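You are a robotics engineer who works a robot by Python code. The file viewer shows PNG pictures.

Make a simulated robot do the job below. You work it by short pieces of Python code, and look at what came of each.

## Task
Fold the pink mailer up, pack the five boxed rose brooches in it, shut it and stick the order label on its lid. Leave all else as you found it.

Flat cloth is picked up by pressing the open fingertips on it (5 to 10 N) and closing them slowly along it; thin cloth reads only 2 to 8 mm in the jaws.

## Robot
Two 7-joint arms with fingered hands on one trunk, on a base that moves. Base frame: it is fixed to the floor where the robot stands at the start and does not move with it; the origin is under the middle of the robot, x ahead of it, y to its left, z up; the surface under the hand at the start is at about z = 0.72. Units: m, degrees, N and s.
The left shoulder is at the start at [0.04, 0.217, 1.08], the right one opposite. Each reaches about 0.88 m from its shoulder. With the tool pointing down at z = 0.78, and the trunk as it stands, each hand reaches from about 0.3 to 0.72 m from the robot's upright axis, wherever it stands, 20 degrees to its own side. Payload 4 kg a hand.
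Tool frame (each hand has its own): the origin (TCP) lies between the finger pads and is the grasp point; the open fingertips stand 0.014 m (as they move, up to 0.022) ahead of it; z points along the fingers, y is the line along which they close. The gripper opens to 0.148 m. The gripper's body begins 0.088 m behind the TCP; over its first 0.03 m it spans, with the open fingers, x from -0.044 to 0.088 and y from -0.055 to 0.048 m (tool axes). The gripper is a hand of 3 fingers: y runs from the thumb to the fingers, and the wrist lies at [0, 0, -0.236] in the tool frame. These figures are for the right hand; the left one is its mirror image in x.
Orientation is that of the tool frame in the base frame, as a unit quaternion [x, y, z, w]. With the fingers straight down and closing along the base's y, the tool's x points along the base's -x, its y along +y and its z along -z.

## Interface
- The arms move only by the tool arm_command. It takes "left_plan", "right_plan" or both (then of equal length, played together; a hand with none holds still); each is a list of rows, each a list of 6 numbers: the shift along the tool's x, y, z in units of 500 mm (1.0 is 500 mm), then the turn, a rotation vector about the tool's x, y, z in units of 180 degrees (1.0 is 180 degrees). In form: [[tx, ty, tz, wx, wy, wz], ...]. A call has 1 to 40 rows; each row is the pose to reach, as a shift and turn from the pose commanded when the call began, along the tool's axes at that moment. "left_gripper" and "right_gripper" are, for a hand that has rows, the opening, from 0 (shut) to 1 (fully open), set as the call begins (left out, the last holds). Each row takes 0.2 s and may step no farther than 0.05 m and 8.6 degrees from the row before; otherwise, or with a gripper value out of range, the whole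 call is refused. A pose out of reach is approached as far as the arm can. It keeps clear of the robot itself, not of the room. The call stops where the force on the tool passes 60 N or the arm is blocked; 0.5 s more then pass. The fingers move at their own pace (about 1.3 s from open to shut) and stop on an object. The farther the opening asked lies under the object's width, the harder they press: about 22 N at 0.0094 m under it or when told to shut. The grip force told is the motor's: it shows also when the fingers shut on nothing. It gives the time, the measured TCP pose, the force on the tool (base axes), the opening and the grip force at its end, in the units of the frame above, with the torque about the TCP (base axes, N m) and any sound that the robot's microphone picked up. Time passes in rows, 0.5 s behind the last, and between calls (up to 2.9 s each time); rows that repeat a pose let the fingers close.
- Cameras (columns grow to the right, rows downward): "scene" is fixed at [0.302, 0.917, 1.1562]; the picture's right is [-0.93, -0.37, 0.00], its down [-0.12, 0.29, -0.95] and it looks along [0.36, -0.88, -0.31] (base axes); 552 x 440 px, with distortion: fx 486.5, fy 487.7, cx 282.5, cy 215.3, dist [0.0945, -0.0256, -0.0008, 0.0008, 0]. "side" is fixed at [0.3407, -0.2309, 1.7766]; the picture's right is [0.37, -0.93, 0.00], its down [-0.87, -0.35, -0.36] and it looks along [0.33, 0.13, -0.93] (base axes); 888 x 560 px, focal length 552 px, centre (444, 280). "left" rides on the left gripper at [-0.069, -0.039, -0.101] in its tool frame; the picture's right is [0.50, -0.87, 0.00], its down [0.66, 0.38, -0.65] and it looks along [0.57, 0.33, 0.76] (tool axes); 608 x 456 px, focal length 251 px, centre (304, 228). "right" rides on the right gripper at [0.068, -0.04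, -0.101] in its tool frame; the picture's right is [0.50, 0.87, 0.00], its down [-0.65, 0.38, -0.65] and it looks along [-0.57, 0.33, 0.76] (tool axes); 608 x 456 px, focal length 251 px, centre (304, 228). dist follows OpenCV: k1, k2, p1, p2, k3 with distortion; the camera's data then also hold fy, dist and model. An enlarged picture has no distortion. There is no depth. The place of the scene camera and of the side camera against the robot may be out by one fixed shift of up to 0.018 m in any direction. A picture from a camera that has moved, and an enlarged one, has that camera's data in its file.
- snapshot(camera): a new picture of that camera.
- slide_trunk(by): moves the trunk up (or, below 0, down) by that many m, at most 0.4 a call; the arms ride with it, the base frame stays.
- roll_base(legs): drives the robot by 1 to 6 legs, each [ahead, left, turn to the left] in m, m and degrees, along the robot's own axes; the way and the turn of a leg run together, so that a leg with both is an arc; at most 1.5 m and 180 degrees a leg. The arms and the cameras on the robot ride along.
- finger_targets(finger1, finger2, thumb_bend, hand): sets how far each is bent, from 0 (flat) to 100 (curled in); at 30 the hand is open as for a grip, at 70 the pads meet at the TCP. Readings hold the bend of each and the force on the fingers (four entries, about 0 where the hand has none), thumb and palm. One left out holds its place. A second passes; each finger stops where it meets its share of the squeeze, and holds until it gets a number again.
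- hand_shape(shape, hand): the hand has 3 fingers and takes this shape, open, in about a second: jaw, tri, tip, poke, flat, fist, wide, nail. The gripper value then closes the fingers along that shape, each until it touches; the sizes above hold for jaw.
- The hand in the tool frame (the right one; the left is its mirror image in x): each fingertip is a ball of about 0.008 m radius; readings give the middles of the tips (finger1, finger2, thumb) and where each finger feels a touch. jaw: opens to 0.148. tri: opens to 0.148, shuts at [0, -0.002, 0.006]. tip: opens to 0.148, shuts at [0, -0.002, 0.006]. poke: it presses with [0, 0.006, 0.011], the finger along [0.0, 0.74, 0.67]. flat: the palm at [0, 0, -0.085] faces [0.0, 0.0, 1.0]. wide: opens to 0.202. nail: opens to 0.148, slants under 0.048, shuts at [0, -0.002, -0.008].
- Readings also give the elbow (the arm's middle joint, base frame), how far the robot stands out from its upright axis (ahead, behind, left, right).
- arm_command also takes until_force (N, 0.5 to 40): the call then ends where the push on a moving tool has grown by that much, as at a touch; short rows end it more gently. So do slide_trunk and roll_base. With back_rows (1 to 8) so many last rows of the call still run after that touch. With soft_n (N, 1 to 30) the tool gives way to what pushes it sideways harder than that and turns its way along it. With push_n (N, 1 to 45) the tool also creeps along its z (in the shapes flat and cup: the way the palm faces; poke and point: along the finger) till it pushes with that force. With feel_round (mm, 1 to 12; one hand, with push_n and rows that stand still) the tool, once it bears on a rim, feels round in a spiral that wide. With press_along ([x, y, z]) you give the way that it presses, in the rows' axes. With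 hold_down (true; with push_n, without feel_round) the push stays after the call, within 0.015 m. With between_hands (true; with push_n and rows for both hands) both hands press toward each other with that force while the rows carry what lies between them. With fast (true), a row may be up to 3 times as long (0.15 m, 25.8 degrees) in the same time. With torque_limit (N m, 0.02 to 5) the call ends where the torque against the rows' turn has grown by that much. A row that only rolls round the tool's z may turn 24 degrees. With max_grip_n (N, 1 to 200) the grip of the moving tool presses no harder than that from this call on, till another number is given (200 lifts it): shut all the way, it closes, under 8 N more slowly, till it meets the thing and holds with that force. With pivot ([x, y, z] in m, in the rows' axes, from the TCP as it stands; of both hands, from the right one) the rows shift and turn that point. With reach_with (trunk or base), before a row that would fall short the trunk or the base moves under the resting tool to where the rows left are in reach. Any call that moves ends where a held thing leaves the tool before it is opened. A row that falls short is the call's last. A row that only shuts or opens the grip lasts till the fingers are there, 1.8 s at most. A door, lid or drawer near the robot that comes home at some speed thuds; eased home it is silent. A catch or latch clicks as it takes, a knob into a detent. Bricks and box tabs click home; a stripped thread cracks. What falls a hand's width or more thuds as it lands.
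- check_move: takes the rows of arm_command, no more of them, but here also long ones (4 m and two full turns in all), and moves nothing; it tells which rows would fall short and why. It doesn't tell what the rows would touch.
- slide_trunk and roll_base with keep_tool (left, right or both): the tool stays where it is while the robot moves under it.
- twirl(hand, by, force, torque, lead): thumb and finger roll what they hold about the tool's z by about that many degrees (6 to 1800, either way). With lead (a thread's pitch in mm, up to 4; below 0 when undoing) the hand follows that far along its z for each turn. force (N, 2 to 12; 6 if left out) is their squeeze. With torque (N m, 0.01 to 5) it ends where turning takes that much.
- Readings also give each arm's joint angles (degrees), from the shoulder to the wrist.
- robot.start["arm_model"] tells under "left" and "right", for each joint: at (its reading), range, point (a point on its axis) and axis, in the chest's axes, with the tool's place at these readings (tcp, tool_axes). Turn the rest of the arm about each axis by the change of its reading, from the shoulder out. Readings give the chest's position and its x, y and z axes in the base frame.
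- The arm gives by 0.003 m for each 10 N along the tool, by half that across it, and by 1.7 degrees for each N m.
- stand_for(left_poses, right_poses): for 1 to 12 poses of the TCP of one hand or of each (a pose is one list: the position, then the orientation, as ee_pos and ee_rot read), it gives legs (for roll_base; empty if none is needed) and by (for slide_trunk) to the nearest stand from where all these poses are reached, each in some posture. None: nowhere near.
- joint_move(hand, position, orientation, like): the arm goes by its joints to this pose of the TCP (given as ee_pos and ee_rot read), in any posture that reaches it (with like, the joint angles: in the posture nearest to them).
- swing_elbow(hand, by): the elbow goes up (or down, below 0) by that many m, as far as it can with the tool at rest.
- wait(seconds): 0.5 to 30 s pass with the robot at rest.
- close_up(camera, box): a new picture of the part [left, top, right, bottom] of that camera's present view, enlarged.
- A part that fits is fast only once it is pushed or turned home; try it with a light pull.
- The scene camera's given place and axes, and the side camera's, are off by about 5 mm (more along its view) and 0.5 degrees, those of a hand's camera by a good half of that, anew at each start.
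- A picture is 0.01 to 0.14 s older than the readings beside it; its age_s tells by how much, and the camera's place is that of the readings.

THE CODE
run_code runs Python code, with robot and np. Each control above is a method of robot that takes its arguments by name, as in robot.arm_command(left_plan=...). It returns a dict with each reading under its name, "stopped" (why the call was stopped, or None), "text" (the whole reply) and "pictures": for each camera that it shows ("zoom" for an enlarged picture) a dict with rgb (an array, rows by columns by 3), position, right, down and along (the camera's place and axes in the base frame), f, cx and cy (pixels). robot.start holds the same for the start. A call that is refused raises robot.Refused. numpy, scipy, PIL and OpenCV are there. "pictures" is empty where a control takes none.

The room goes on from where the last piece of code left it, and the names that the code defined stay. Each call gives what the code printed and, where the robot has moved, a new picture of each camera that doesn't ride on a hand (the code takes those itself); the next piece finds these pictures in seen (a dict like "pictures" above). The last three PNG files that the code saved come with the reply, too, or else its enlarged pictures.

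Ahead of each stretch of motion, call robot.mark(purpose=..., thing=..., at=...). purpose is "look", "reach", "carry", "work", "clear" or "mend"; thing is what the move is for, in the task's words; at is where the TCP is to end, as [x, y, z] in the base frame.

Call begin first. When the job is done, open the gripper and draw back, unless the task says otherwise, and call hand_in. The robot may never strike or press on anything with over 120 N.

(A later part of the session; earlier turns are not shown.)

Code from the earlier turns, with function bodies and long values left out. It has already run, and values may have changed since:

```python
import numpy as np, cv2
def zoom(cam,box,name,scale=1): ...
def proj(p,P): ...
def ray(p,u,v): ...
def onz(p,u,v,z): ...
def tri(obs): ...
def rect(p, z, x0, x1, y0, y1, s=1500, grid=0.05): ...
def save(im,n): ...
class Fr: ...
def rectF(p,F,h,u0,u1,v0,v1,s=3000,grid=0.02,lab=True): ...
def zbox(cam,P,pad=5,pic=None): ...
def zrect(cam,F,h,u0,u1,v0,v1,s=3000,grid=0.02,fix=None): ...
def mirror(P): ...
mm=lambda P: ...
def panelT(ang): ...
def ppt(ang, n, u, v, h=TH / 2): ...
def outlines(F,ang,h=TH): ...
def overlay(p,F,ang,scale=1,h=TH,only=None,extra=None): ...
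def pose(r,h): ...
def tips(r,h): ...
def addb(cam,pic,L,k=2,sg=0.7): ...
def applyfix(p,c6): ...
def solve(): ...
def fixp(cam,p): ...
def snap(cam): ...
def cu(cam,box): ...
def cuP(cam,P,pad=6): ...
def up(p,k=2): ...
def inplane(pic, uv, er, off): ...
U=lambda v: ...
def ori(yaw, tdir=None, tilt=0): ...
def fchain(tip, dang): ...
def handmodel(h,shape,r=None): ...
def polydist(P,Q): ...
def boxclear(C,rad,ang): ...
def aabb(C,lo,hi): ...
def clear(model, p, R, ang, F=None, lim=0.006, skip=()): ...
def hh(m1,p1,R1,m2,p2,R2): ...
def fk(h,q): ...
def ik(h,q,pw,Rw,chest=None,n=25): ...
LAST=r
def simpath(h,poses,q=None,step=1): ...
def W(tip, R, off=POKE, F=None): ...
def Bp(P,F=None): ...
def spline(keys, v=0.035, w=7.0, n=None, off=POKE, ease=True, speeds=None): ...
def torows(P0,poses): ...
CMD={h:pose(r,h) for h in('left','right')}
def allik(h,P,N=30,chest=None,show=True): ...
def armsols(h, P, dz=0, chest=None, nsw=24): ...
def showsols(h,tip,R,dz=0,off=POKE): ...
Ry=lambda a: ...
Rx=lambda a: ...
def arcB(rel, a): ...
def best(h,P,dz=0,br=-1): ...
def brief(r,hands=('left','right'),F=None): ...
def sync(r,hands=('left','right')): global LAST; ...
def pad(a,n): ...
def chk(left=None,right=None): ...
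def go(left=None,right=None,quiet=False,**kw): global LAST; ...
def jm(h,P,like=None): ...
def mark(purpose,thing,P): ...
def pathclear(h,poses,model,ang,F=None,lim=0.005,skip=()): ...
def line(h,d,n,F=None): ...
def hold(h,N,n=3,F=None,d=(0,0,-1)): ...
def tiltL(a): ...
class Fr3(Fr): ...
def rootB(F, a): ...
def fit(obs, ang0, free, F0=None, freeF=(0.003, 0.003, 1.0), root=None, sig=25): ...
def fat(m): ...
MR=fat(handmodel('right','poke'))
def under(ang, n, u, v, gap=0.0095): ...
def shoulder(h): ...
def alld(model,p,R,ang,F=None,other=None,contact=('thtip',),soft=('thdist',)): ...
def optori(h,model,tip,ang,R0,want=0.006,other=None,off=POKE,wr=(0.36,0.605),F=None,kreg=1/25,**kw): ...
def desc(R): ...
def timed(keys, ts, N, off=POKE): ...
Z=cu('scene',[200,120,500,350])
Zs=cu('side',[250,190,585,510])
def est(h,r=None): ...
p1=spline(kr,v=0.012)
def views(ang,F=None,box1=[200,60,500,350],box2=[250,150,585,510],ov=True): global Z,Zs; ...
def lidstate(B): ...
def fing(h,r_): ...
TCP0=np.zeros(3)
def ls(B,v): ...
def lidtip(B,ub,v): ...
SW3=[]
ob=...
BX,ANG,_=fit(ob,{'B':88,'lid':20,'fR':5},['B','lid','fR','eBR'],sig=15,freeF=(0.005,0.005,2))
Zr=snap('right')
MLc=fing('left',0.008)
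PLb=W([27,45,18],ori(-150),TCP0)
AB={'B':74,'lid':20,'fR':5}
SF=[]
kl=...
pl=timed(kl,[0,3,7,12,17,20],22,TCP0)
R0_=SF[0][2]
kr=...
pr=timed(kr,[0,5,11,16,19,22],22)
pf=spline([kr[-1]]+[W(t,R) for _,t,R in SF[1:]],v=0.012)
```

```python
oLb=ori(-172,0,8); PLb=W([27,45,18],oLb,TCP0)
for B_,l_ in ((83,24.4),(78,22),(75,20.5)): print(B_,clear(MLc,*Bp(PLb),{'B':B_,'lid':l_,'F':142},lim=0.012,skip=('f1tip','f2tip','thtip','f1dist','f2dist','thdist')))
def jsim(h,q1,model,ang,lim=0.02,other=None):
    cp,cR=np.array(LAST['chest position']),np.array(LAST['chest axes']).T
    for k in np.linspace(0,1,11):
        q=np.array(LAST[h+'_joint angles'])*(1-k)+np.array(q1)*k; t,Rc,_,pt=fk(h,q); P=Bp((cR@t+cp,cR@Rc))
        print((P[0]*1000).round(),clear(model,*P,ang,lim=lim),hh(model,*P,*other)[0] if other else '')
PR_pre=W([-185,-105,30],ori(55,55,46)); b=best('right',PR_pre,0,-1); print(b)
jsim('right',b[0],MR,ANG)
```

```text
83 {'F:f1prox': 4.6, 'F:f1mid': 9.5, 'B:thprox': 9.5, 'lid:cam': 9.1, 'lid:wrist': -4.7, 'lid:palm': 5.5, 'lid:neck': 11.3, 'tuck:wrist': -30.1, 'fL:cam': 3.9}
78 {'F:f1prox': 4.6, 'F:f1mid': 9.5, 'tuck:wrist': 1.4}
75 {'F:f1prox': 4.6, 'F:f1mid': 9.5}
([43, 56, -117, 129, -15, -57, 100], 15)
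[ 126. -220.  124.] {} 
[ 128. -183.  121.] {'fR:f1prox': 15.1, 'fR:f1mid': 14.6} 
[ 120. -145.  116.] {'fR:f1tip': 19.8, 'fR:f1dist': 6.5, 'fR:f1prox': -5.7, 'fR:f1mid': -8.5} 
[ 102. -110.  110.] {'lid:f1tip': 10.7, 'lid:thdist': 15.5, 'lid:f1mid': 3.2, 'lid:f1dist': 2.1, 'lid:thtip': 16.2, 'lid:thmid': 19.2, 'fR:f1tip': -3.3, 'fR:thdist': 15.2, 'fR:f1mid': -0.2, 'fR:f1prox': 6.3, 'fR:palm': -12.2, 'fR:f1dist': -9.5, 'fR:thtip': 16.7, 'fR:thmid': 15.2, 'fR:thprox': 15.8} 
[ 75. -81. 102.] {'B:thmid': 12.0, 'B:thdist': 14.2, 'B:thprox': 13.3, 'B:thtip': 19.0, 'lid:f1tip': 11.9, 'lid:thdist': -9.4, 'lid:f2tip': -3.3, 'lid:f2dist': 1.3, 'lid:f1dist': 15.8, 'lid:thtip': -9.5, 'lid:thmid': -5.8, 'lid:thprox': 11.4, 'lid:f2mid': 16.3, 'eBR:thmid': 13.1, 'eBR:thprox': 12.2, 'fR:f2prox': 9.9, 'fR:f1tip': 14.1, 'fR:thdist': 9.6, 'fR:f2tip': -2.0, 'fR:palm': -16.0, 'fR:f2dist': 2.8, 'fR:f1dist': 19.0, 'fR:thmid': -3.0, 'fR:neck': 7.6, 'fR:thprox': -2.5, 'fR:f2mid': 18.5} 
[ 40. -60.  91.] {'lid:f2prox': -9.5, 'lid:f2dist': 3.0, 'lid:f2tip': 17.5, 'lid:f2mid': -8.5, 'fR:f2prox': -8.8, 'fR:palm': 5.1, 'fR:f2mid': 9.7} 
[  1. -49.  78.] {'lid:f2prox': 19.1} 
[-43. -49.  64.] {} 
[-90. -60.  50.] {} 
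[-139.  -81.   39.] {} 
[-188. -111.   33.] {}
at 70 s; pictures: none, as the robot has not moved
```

```python
kl=[CMD['left'],W([-25,232,42],ori(-152),TCP0),W([-48,165,48],ori(-158,0,4),TCP0),W([-38,70,45],ori(-166,0,8),TCP0),W([10,47,36],oLb,TCP0),W([27,45,25],oLb,TCP0)]
pl=timed(kl,[0,3,7,11,15,18],18,TCP0)
kr=[CMD['right'],W([40,-250,110],ori(85,75,58)),W([-110,-215,75],ori(68,66,50))]
pr=timed(kr,[0,7,16],18)
print(pathclear('left',pl[:12],fing('left',0.02),ANG,lim=0.01)); print(chk(pl,pr))
mark('reach','pink mailer base',pl[-1])
r=go(pl,pr,left_gripper=0.0)
mark('work','pink mailer base',PLb)
r=go(left=line('left',[0,0,-14],7),until_force=5,quiet=True)
r=hold('left',28,n=5); print(r['left_fingertips'])
views({'B':78,'lid':22,'fR':5})
b=best('right',PR_pre,0,-1); jsim('right',b[0],MR,{'B':78,'lid':22},other=(MLc,*Bp(PLb)))
```

```text
{'sL:f2dist': (7.1, 0), 'sL:f2tip': (5.6, 0), 'iL:f1tip': (-2.9, 0), 'iL:thdist': (2.2, 0), 'iL:f2tip': (-2.9, 0), 'iL:f2dist': (2.1, 0), 'iL:f1dist': (2.1, 0), 'iL:thtip': (-2.8, 0), 'table:f1tip': (0.1, 0), 'table:thdist': (5.2, 0), 'table:f2tip': (0.1, 0), 'table:f2dist': (5.1, 0), 'table:f1dist': (5.1, 0), 'table:thtip': (0.2, 0)}
every row is in reach
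left fingertips at the last pose, as now bent (base frame): [[0.521, -0.015, 0.734], [0.515, -0.072, 0.734], [0.568, -0.048, 0.74]]
right fingertips at the last pose, as now bent (base frame): [[0.317, -0.281, 0.825], [0.343, -0.301, 0.826], [0.344, -0.272, 0.793]]
t 71.0 stopped: stopped in row 4 (left hand): the held thing left the tool; the commanded pose is now the measured one chest z 1.2274
  left thumb [ -8.1 242.9  16.9] tcp [-20.6 235.3  23.1] F [-0.3 -0.9  0.2] ff [0.0, 0.0, 0.0, 0.0, 0.0, 0.0] q [77, 21, -116, 73, 104, -67, -90] w 0.0092 err 0.0 0.0
  right thumb [ 122.3 -218.6  117.2] tcp [ 121.2 -223.5  119.3] F [0.8 0.1 0.1] ff [0.0, 0.1, 0.0, 0.0, 0.0, 0.0] q [31, 47, -30, 60, -80, 75, 54] w 0.0001 err 0.0 0.0
  > left joints allow a turn about the tool's z of: [80.0, -270.0]
  > right joints allow a turn about the tool's z of: [120.0, -220.0]
  > stopped in row 4 (left hand): the held thing left the tool; the commanded pose is now the measured one
t 74.4 stopped: None chest z 1.2275
  left thumb [-13.6 235.6  14.7] tcp [-18.1 232.3  18.6] F [-4.4 -0.7 26.4] ff [0.0, 0.0, 0.1, 0.0, 0.0, 0.1] q [76, 21, -116, 71, 104, -66, -91] w 0.0 err 0.0 0.0
  right thumb [ 121.9 -218.9  118.9] tcp [ 120.8 -223.8  120.9] F [-0.3 -0.9  0.3] ff [0.0, 0.0, 0.0, 0.1, 0.0, 0.0] q [31, 46, -31, 59, -80, 75, 54] w 0.0001 err 1.7 0.3
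  > left joints allow a turn about the tool's z of: [80.0, -270.0]
  + left_mean force [-4.19, 1.67, 20.64]
  + left_still pressing with 28
  + right_mean force [0.0, -0.06, -0.24]
[[-0.006, 0.0016, 0.0059], [0.004, 0.0032, 0.0062], [-0.0007, -0.0055, 0.0039]]
[ 117. -224.  124.] {} 224
[ 117. -184.  121.] {'fR:f1dist': 10.8, 'fR:f1mid': 9.1} 187
[ 108. -145.  117.] {'fR:f1tip': -9.5, 'fR:thdist': 12.1, 'fR:f1mid': 5.5, 'fR:f1dist': -8.1, 'fR:thtip': 13.4, 'fR:thmid': 13.3} 146
[  89. -110.  111.] {'lid:f1tip': 16.7, 'lid:thdist': -6.4, 'lid:f2tip': 17.3, 'lid:f2dist': 17.8, 'lid:f1dist': 17.6, 'lid:thtip': -5.9, 'lid:thmid': 6.7, 'fR:f2prox': 6.7, 'fR:f1tip': 7.8, 'fR:thdist': -7.5, 'fR:f2tip': 0.4, 'fR:palm': -6.2, 'fR:f2dist': 4.8, 'fR:f1dist': 11.9, 'fR:thtip': -3.6, 'fR:thmid': -8.5, 'fR:thprox': -2.3, 'fR:f2mid': 19.0} 106
[ 62. -81. 103.] {'lid:f2prox': 6.9, 'lid:thdist': 12.2, 'lid:f2tip': 5.8, 'lid:f2dist': -7.6, 'lid:thtip': 11.5, 'lid:thmid': 15.4, 'lid:f2mid': -8.5, 'fR:f2prox': -9.5, 'fR:f2tip': 6.2, 'fR:palm': -0.7, 'fR:f2dist': -1.4, 'fR:thmid': 17.6, 'fR:f2mid': -1.8} 73
[ 29. -61.  93.] {'lid:f2prox': 4.9, 'lid:f2mid': 10.2, 'fR:f2prox': 9.0, 'fR:f2mid': 15.9} 46
[ -9. -50.  81.] {} 35
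[-51. -50.  67.] {} 56
[-95. -60.  53.] {} 97
[-142.  -81.   41.] {} 146
[-189. -110.   34.] {} 197
at 74 s; pictures: scene, side, a.png, b.png
```

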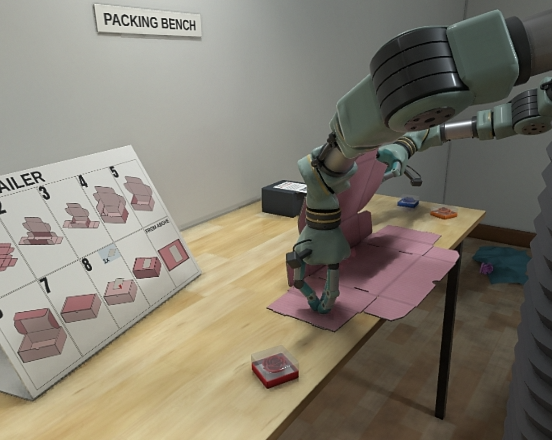

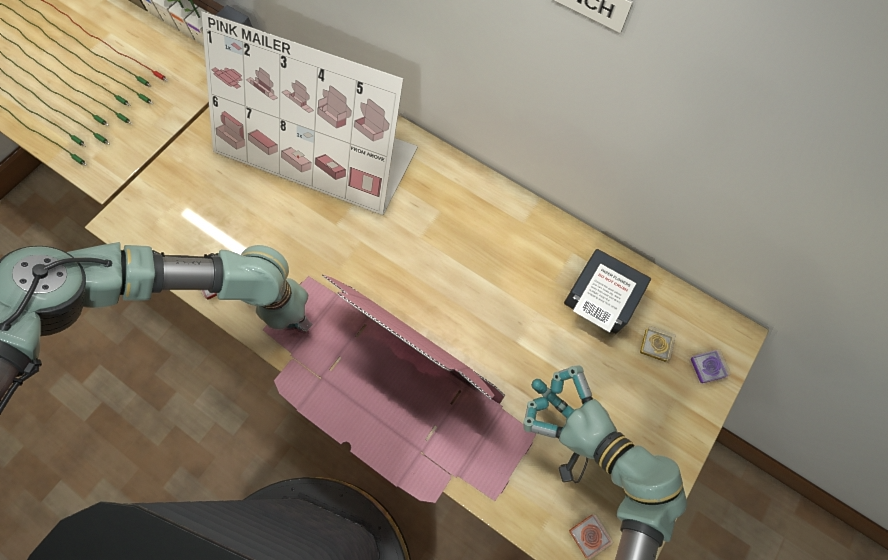

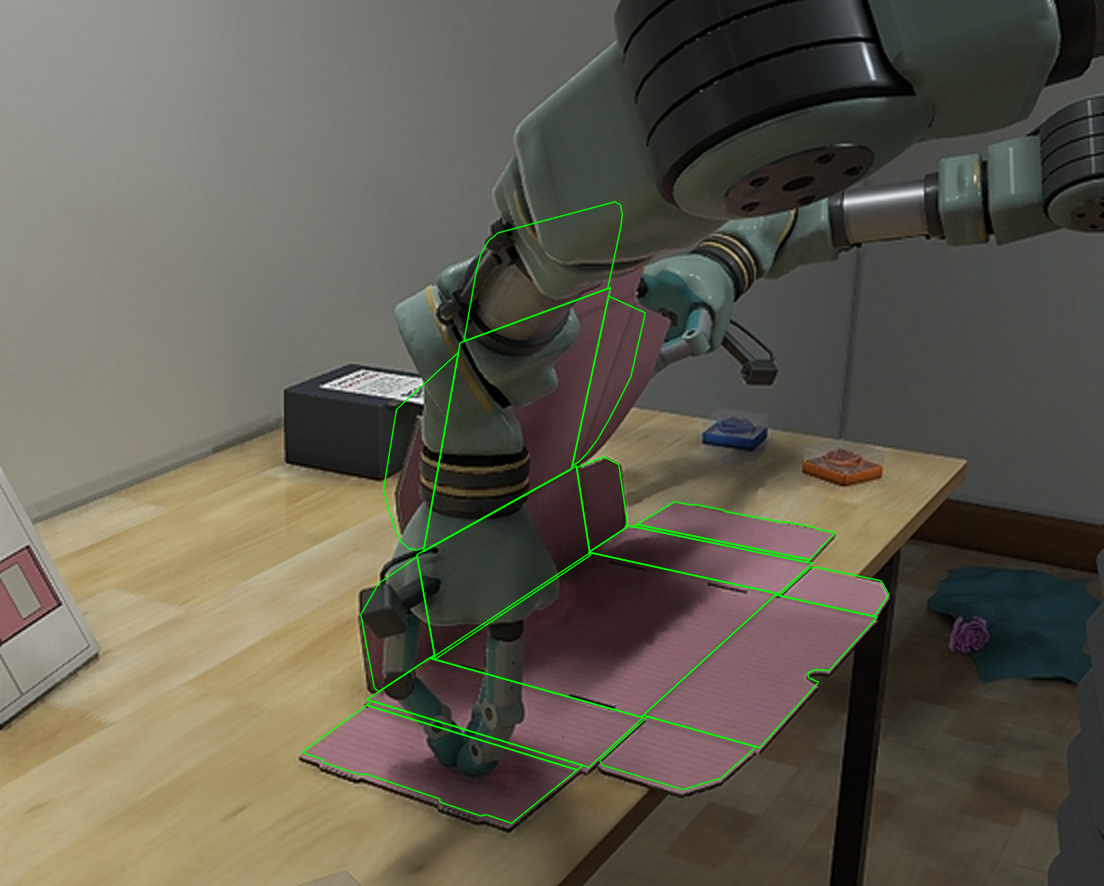

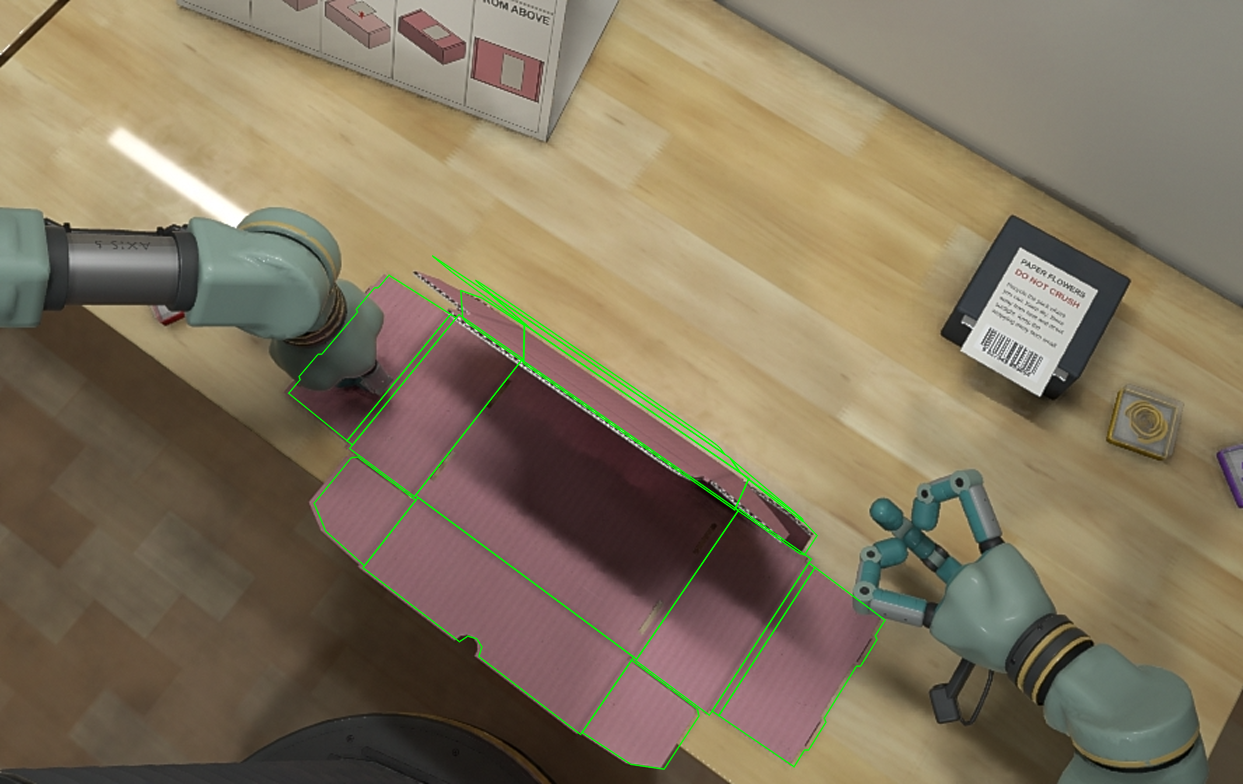

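```python
ob=[(Z,2,'iL',70.5,273.8,3,301,757),(Z,2,'iL',-70.5,273.8,3,510,827),(Zs,1.4,'iR',70.5,-273.8,3,878,619),(Zs,1.4,'iR',-70.5,-273.8,3,791,762),(Zs,1.4,'eFL',-132.7,188.3,3,310,501),(Zs,1.4,'eFR',-132.7,-188.3,3,660,767)]
BX,ANG,_=fit(ob,ANG,[],freeF=(0.005,0.005,2))
class Stop(Exception): pass
def need(r):
    if r['stopped']: raise Stop(r['stopped'])
    return r
PLb=W([27,45,18],oLb,TCP0)
CMD['left']=est('left'); CMD['right']=est('right')
kl=[CMD['left'],W([-25,226,42],ori(-152),TCP0),W([-48,165,48],ori(-158,0,4),TCP0),W([-38,70,45],ori(-166,0,8),TCP0),W([10,47,36],oLb,TCP0),W([27,45,25],oLb,TCP0)]
pl=timed(kl,[0,3,7,11,15,18],18,TCP0)
kr=[CMD['right'],W([40,-250,110],ori(85,75,58)),W([-110,-215,75],ori(68,66,50))]
pr=timed(kr,[0,7,16],18)
mark('reach','pink mailer base',pl[-1])
r=need(go(pl,pr))
mark('work','pink mailer base',PLb)
r=go(left=line('left',[0,0,-14],7),until_force=5,quiet=True)
r=hold('left',28,n=5); print(r['left_fingertips'])
views({'B':78,'lid':22,'fR':5})
PR_pre=W([-185,-105,30],ori(55,55,46))
b=best('right',PR_pre,0,-1); jsim('right',b[0],MR,{'B':78,'lid':22},other=(MLc,*Bp(PLb)))
```

```text
shift [-0.9  4.2  0. ] turn 0.12 {'B': 83.0, 'lid': 24.4, 'fR': 5.7, 'eBR': -0.7} res mm [-0.9, -0.6, 0.2, 0.2, 2.0, -1.3, -1.0, 1.7, -0.1, 0.8, -0.1, -0.2]
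t 78.6 stopped: None chest z 1.2269
  left thumb [33.1 46.9 16.5] tcp [25.7 46.3 20.7] F [-0.3  0.2  0.1] ff [0.0, 0.0, 0.0, 0.0, 0.0, 0.0] q [73, -1, -114, 62, 95, -68, -94] w 0.0 err 4.7 0.4
  right thumb [-108.9 -215.8   72.1] tcp [-110.6 -219.9   75.3] F [ 1.  -0.2  0.2] ff [0.0, 0.0, 0.0, 0.0, 0.1, 0.1] q [-17, 68, -25, 118, -109, 24, 134] w 0.0001 err 2.0 0.3
  > left joints allow a turn about the tool's z of: [70.0, -270.0]
  > right joints allow a turn about the tool's z of: [100.0, -360.0]
t 81.1 stopped: None chest z 1.2269
  left thumb [33.3 46.5 12.9] tcp [25.9 45.9 17.1] F [-5.4  2.6 30.2] ff [43.2, 0.0, 0.0, 0.1, 0.0, 0.0] q [72, -1, -113, 61, 95, -68, -95] w 0.0 err 0.0 0.0
  right thumb [-110.8 -216.    73.2] tcp [-112.5 -220.    76.4] F [ 0.4 -0.2 -0.1] ff [0.1, 0.0, 0.0, 0.1, 0.0, 0.1] q [-16, 68, -25, 118, -108, 24, 134] w 0.0001 err 0.6 0.5
  > left joints allow a turn about the tool's z of: [70.0, -270.0]
  + left_mean force [-2.96, 1.84, 18.64]
  + left_still pressing with 28
  + left_touch [[-0.002, 0.0028, 0.0096], None, None]
  + right_mean force [-0.13, 0.12, 0.05]
[[-0.0057, 0.0022, 0.0052], [0.0044, 0.0018, 0.0055], [0.0004, -0.0068, 0.0052]]
[-115. -221.   78.] {} 232
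[-124. -177.   92.] {} 197
[-132. -141.  106.] {} 171
[-137. -113.  117.] {} 153
[-141.  -92.  123.] {} 141
[-145.  -77.  121.] {} 135
[-150.  -68.  113.] {} 134
[-157.  -66.   99.] {} 139
[-166.  -71.   79.] {} 152
[-178.  -85.   56.] {} 174
[-190. -109.   33.] {} 197
at 81 s; pictures: scene, side, a.png, b.png
```

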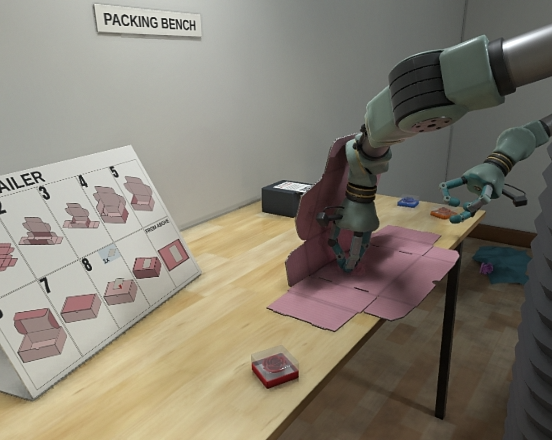

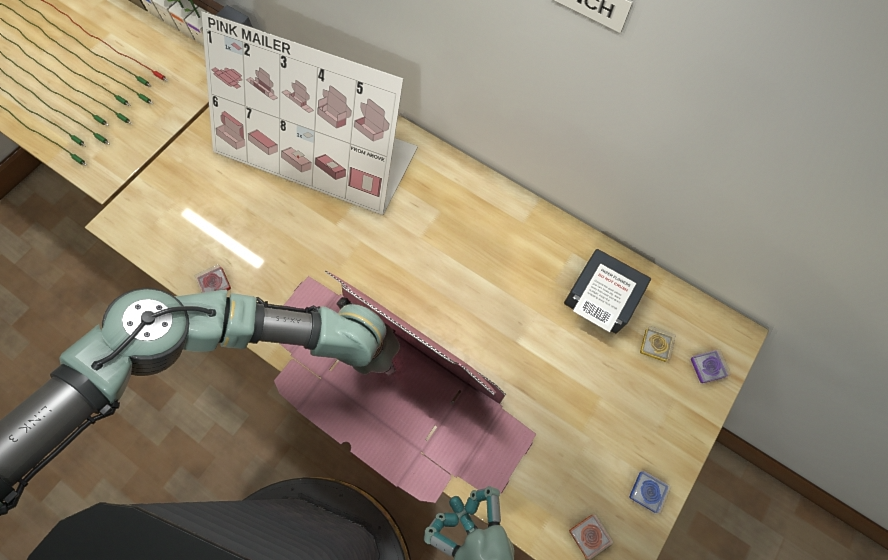

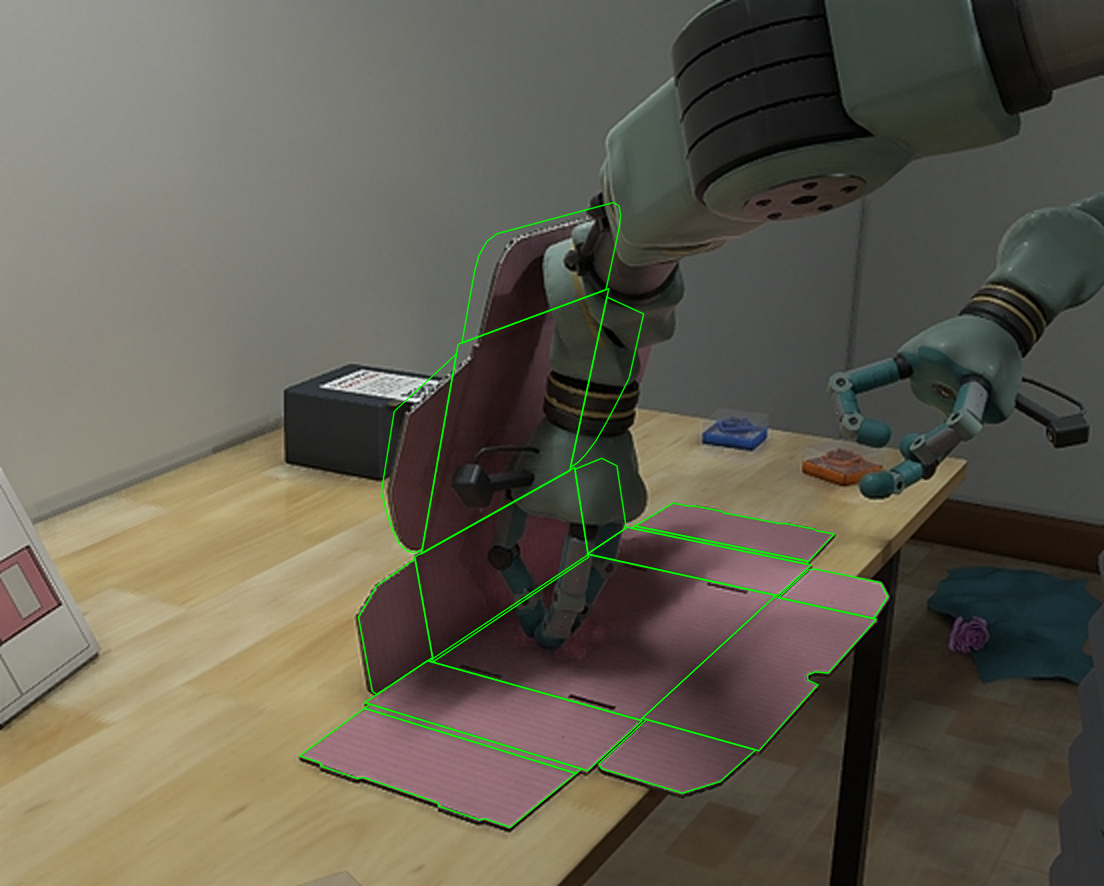

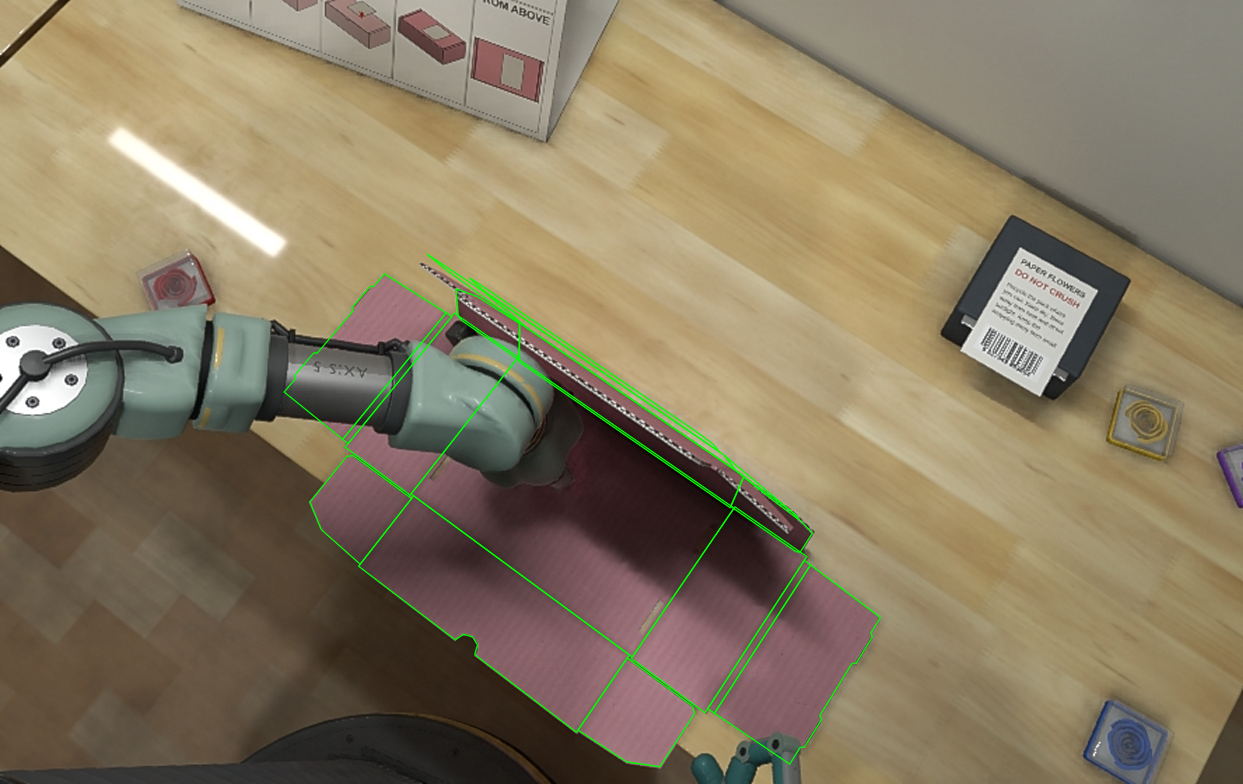

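```python
mark('reach','pink mailer front wall',PR_pre)
r=need(jm('right',PR_pre,b[0]))
R0_=ori(54,54,47)
kr=[CMD['right'],W([-176,-92,0],R0_),W([-165,-78,-14],R0_),W([-138,-51,-14],R0_)]
p1=spline(kr,v=0.014)
pf=spline([kr[-1]]+[W(t,R) for _,t,R in SF[1:6]],v=0.011)
print(len(p1),len(pf),pathclear('right',p1,MR,{'B':78}),chk(None,p1+pf))
```

```text
Traceback (most recent call last):
  File "code51", line 3, in <module>
    r=need(jm('right',PR_pre,b[0]))
           ~~^^^^^^^^^^^^^^^^^^^^^
  File "code20", line 38, in jm
    r=robot.joint_move(**kw); sync(r,(h,));
Refused: it found no way there; nothing moved
at 81 s; pictures: scene, side
```

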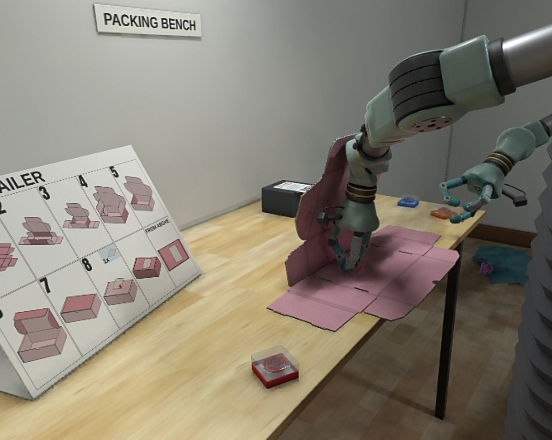

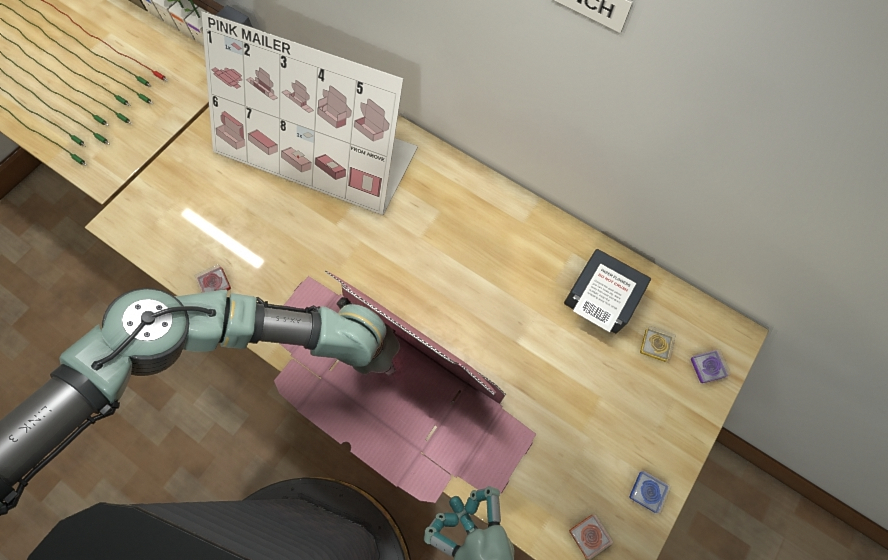

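```python
for tp,R in (([-172,-105,28],ori(60,62,46)),([-150,-130,50],ori(62,62,44))):
    PR_pre=W(tp,R); b=best('right',PR_pre,0,-1); print(tp,b,chk(None,[PR_pre])[:260])
    try:
        mark('reach','pink mailer front wall',PR_pre)
        r=jm('right',PR_pre,b[0]); break
    except robot.Refused as e: print('refused',e)
```

```text
[-172, -105, 28] ([46, 57, -116, 125, -15, -44, 93], 19) every row is in reach
right fingertips at the last pose, as now bent (base frame): [[0.284, -0.149, 0.778], [0.307, -0.173, 0.777], [0.309, -0.145, 0.744]]
refused it found no way there; nothing moved
[-150, -130, 50] ([51, 62, -115, 127, -7, -38, 82], 17) every row is in reach
right fingertips at the last pose, as now bent (base frame): [[0.3, -0.178, 0.8], [0.323, -0.201, 0.8], [0.324, -0.174, 0.766]]
t 85.2 stopped: None chest z 1.2264
  left thumb [33.5 46.3 12.8] tcp [26.1 45.7 17. ] F [-6.6  0.7 27.5] ff [44.5, 0.0, 0.0, 0.1, 0.0, 0.1] q [72, -2, -113, 61, 95, -68, -95] w 0.0 err 0.3 0.2
  right thumb [-148.7 -131.7   47. ] tcp [-150.5 -135.3   50.6] F [0.3 0.3 0. ] ff [0.0, 0.0, 0.0, 0.0, 0.1, 0.0] q [47, 64, -110, 128, -4, -38, 78] w 0.0001 err 2.5 0.2
  + left_still pressing with 28
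  + left_touch [[-0.0016, 0.001, 0.0077], None, None]
at 85 s; pictures: scene, side
```

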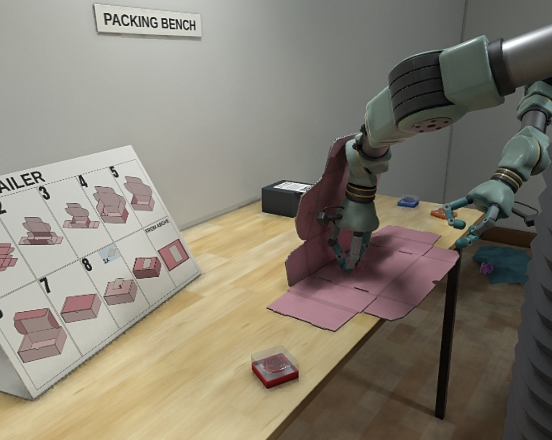

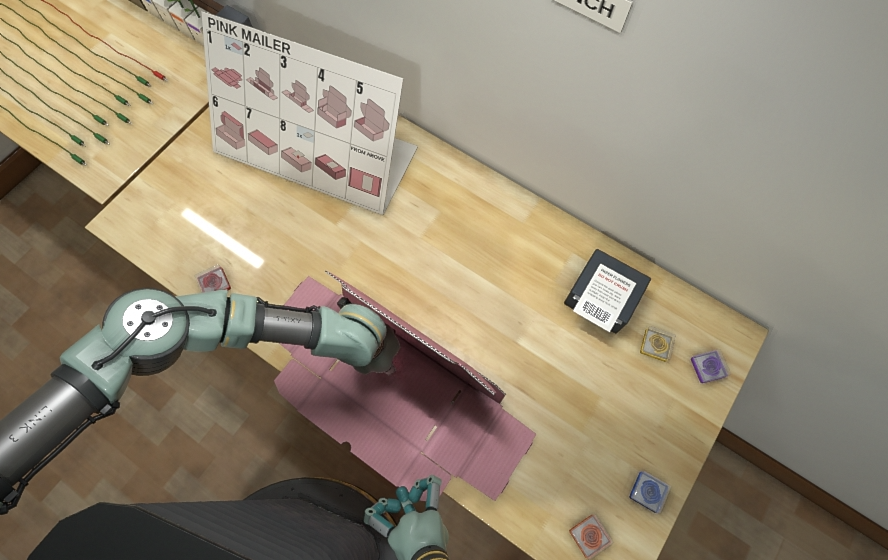

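```python
CMD['right']=est('right')
R0_=ori(57,58,47)
kr=[CMD['right'],W([-168,-108,18],ori(60,61,46)),W([-165,-84,-13],R0_),W([-138,-51,-14],R0_)]
p1=spline(kr,v=0.016)
pf=spline([kr[-1]]+[W(t,R) for _,t,R in SF[1:6]],v=0.011)
print(len(p1),len(pf),pathclear('right',p1,MR,{'B':78}),chk(None,p1+pf))
```

```text
10 14 {'F:f2dist': (2.6, 9), 'F:f2tip': (1.8, 8), 'F:thtip': (4.4, 7), 'F:thdist': (4.9, 8)} right hand would fall short: row 4, 5, 6, 7, 8, 9, 10, 11, 12, 13, 14, 15, 16, 17, 18, 19, 20, 21, 22, 23, 24 (row 4: the arm would meet the robot's body; short by 0.004 m and 0.0 degrees; another posture of the arm reaches the last pose; with reach_with the robot looks for a place from which the rows are in reach)
right fingertips at the last pose, as now bent (base frame): [[0.409, -0.116, 0.809], [0.43, -0.141, 0.809], [0.432, -0.117, 0.772]]
at 85 s; pictures: scene, side
```

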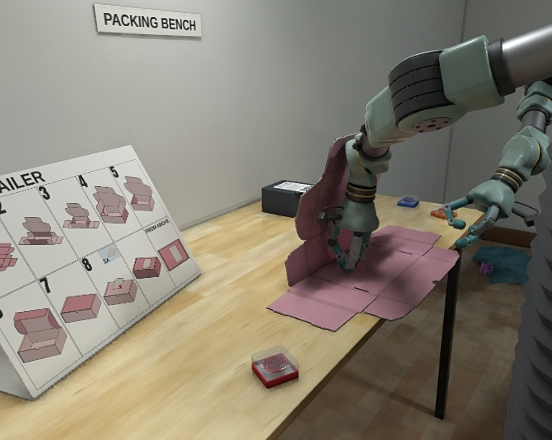

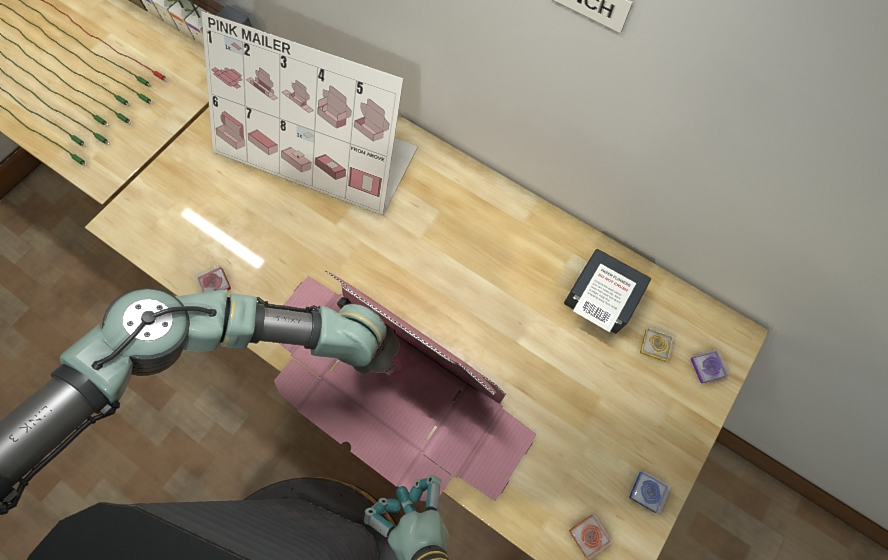

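```python
def campos(h,P): return P[0]+P[1]@np.array([0.074*(1 if h=='right' else -1),-0.043,-0.112])
print(campos('right',p1[3]),campos('right',p1[2]),campos('right',CMD['right']))
for yw,td,t,vv in ((55,75,38,-70),(45,70,35,-70),(60,80,42,-80),(40,80,32,-70)):
    R0_=ori(yw,td,t)
    kr=[CMD['right'],W([-165,vv-42,18],R0_),W([-164,vv-28,-13],R0_),W([-138,vv,-14],R0_)]
    p1=spline(kr,v=0.016)
    print(yw,td,t,pathclear('right',p1,MR,{'B':78},lim=0.004),clear(MR,*Bp(W([-138,vv,-9.5],R0_)),{},lim=0.004),min(campos('right',P)[0] for P in p1).round(3),chk(None,p1)[:110])
```

```text
[ 0.17973823 -0.1799153   0.78301336] [ 0.18139285 -0.19027404  0.79559832] [ 0.19627604 -0.21166709  0.82027422]
55 75 38 {'eFR:f2dist': (0.5, 6), 'eFR:f2mid': (1.0, 6), 'F:f2dist': (-0.1, 8), 'F:f2tip': (1.5, 8), 'F:f2mid': (0.4, 8), 'eFR:f2tip': (2.3, 6), 'F:thdist': (3.0, 8), 'F:thmid': (0.3, 9), 'table:f2mid': (3.4, 8), 'F:thprox': (3.4, 9), 'table:f2dist': (2.9, 9)} {'F:thmid': -3.3, 'F:thdist': -1.5, 'F:thprox': 3.2, 'F:thtip': -0.0} 0.194 right hand would fall short: row 6, 7, 8 (row 6: the arm would meet the robot's body; short by 0.011 m and 0.0
45 70 35 {'eFR:f2dist': (-0.2, 6), 'eFR:f2mid': (-0.0, 6), 'F:f2dist': (-0.8, 8), 'F:f2tip': (1.8, 8), 'F:f2mid': (-0.7, 8), 'eFR:f2tip': (3.6, 6), 'F:thdist': (2.0, 9), 'F:thmid': (0.6, 9), 'table:f2mid': (2.3, 9), 'table:f2dist': (2.6, 9)} {'F:thdist': -2.5, 'F:f2dist': 3.7, 'F:thtip': -0.0, 'F:thmid': -2.6, 'F:f2mid': 3.8} 0.193 right hand would fall short: row 4, 5, 6, 7, 8, 9, 10 (row 4: the arm would meet the robot's body; short by 0.
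60 80 42 {'eFR:f2dist': (-1.1, 6), 'eFR:f2mid': (-0.6, 6), 'eFR:f2tip': (0.1, 6), 'F:f2dist': (-1.3, 7), 'F:f2tip': (-0.1, 8), 'F:f2mid': (-0.7, 7), 'F:thmid': (1.4, 8), 'table:f2dist': (1.7, 8), 'table:f2mid': (2.3, 7), 'eFR:thmid': (2.4, 8), 'eFR:thprox': (3.4, 8)} {'F:thdist': -0.5, 'F:f2dist': 3.2, 'F:thtip': -0.0, 'F:thmid': -2.9, 'F:f2mid': 3.8, 'eFR:thmid': -1.3, 'eFR:thprox': 2.1} 0.193 every row is in reach
right fingertips at the last pose, as now bent (base frame): [[0.328, -0.136, 0.742], [0
40 80 32 {'eFR:f2dist': (-3.6, 7), 'eFR:f2mid': (-4.2, 7), 'F:f2dist': (-4.3, 9), 'F:f2tip': (0.6, 9), 'F:f2mid': (-4.9, 9), 'eFR:f2tip': (1.7, 7), 'table:f2mid': (-1.9, 10), 'F:thdist': (0.3, 10), 'F:thmid': (-1.9, 10), 'table:f2dist': (-1.3, 10)} {'F:thdist': -4.2, 'F:f2dist': 0.2, 'F:thtip': -0.0, 'F:thmid': -4.6, 'F:f2mid': -0.4, 'table:f2dist': 3.2, 'table:f2mid': 2.6} 0.195 every row is in reach
right fingertips at the last pose, as now bent (base frame): [[0.339, -0.12, 0.746], [0.
at 85 s; pictures: scene, side
```

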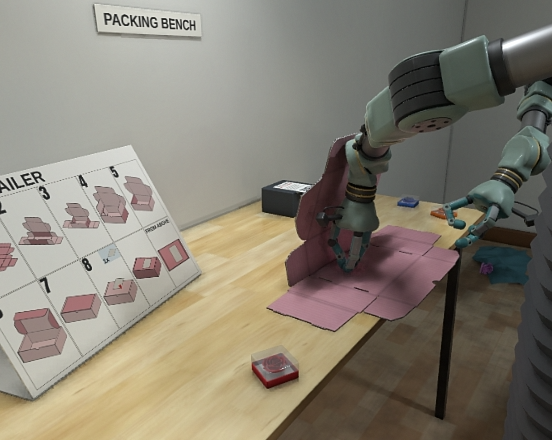

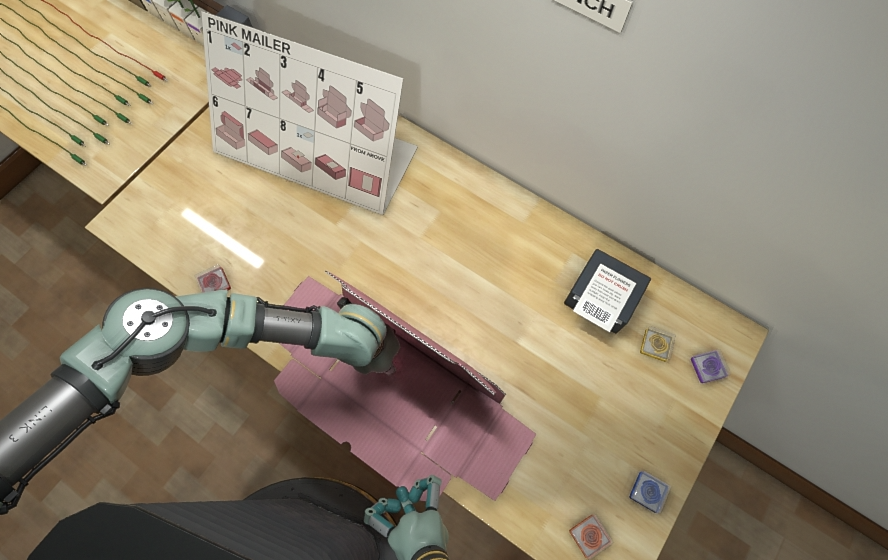

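```python
AB={'B':78,'lid':25,'fR':5}; PLh=Bp(pose(LAST,'left'))
R0_=ori(64,64,49)
kr=[CMD['right'],W([-163,-126,18],R0_),W([-162,-116,-13],R0_),W([-138,-90,-14],R0_)]
p1=spline(kr,v=0.016)
SF=[]
for a_,lev,vv,yw,t in ((22,60,-90,64,46),(50,59,-90,62,43),(75,58,-88,60,40),(100,57,-84,58,38),(122,56,-80,56,35),(142,56,-76,55,32)):
    a=dict(AB,F=a_,eFR=-10 if a_>130 else 0); tip=under(a,'F',-76.3-lev,vv)
    R=optori('right',MR,tip,a,ori(yw,yw,t),want=0.004,wr=(0.37,0.615),kreg=1/5,other=(MLc,*PLh)); P=W(tip,R); SF.append((a_,tip,R))
    print(a_,tip.round(),desc(R),clear(MR,*Bp(P),a,lim=0.005,skip=('thtip',)),hh(MR,*Bp(P),MLc,*PLh)[0])
pf=spline([kr[-1]]+[W(t,R) for _,t,R in SF[:5]],v=0.011)
print(len(p1),len(pf),pathclear('right',p1,MR,{'B':78}),chk(None,p1+pf+[W(*SF[5][1:])]))
```

```text
22 [-136.  -90.   14.] [64, 64, 46] {'F:thdist': 1.2} 149
50 [-123.  -90.   40.] [63, 64, 42] {'F:f2tip': 2.5, 'F:thdist': 1.8, 'eFR:f2tip': 3.6} 135
75 [-102.  -88.   55.] [62, 65, 40] {'F:f2dist': 3.2, 'F:f2tip': 2.3, 'F:thdist': 2.2} 121
100 [-77. -84.  60.] [58, 58, 38] {'F:thdist': 2.8} 104
122 [-56. -80.  55.] [56, 56, 35] {'F:thdist': 2.8} 88
142 [-39. -76.  45.] [55, 55, 32] {'F:thdist': 2.5} 75
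9 14 {'eFR:f2dist': (2.2, 7), 'F:thtip': (4.4, 6), 'eFR:f2tip': (1.2, 7), 'F:f2dist': (2.2, 8), 'F:f2tip': (1.2, 8)} every row is in reach
right fingertips at the last pose, as now bent (base frame): [[0.423, -0.143, 0.8], [0.444, -0.168, 0.8], [0.442, -0.147, 0.763]]
at 85 s; pictures: scene, side
```

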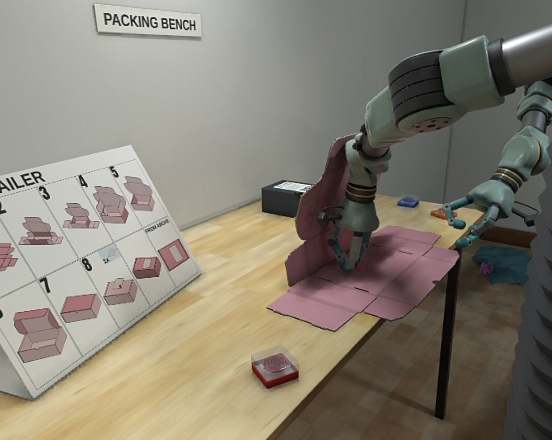

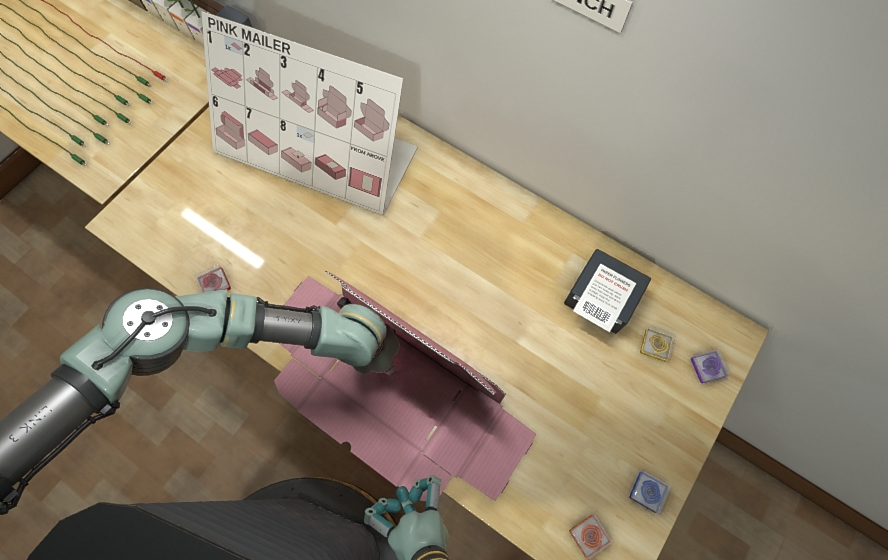

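```python
kr=[CMD['right'],W([-163,-126,18],R0_),W([-162,-116,-11.5],R0_),W([-138,-90,-12],R0_)]
p1=spline(kr,v=0.016); pf=spline([kr[-1]]+[W(t,R) for _,t,R in SF[:5]],v=0.011)
mark('work','pink mailer front wall',pf[-1])
r=need(go(right=p1+pf))
views(dict(AB,F=122),box1=[230,120,520,350],box2=[250,220,585,520])
```

```text
t 90.4 stopped: None chest z 1.226
  left thumb [34.1 45.7 14.2] tcp [26.7 45.1 18.4] F [-4.2  1.8 28.8] ff [46.1, 0.1, 0.0, 0.1, 0.0, 0.0] q [72, -2, -113, 61, 95, -68, -95] w 0.0 err 1.7 0.2
  right thumb [-60.1 -80.1  58.5] tcp [-63.  -84.7  61. ] F [-2.3 -1.3  2.3] ff [0.1, 0.0, 0.0, 0.0, 4.1, 0.1] q [68, 49, -118, 120, 29, -48, 77] w 0.0001 err 5.4 0.3
  > right joints allow a turn about the tool's z of: [170.0, -280.0]
  + left_still pressing with 28
  + left_touch [[-0.0024, 0.0005, 0.0076], None, None]
  + right_touch [None, None, [-0.0055, 0.004, 0.0143]]
at 90 s; pictures: scene, side, a.png, b.png
```

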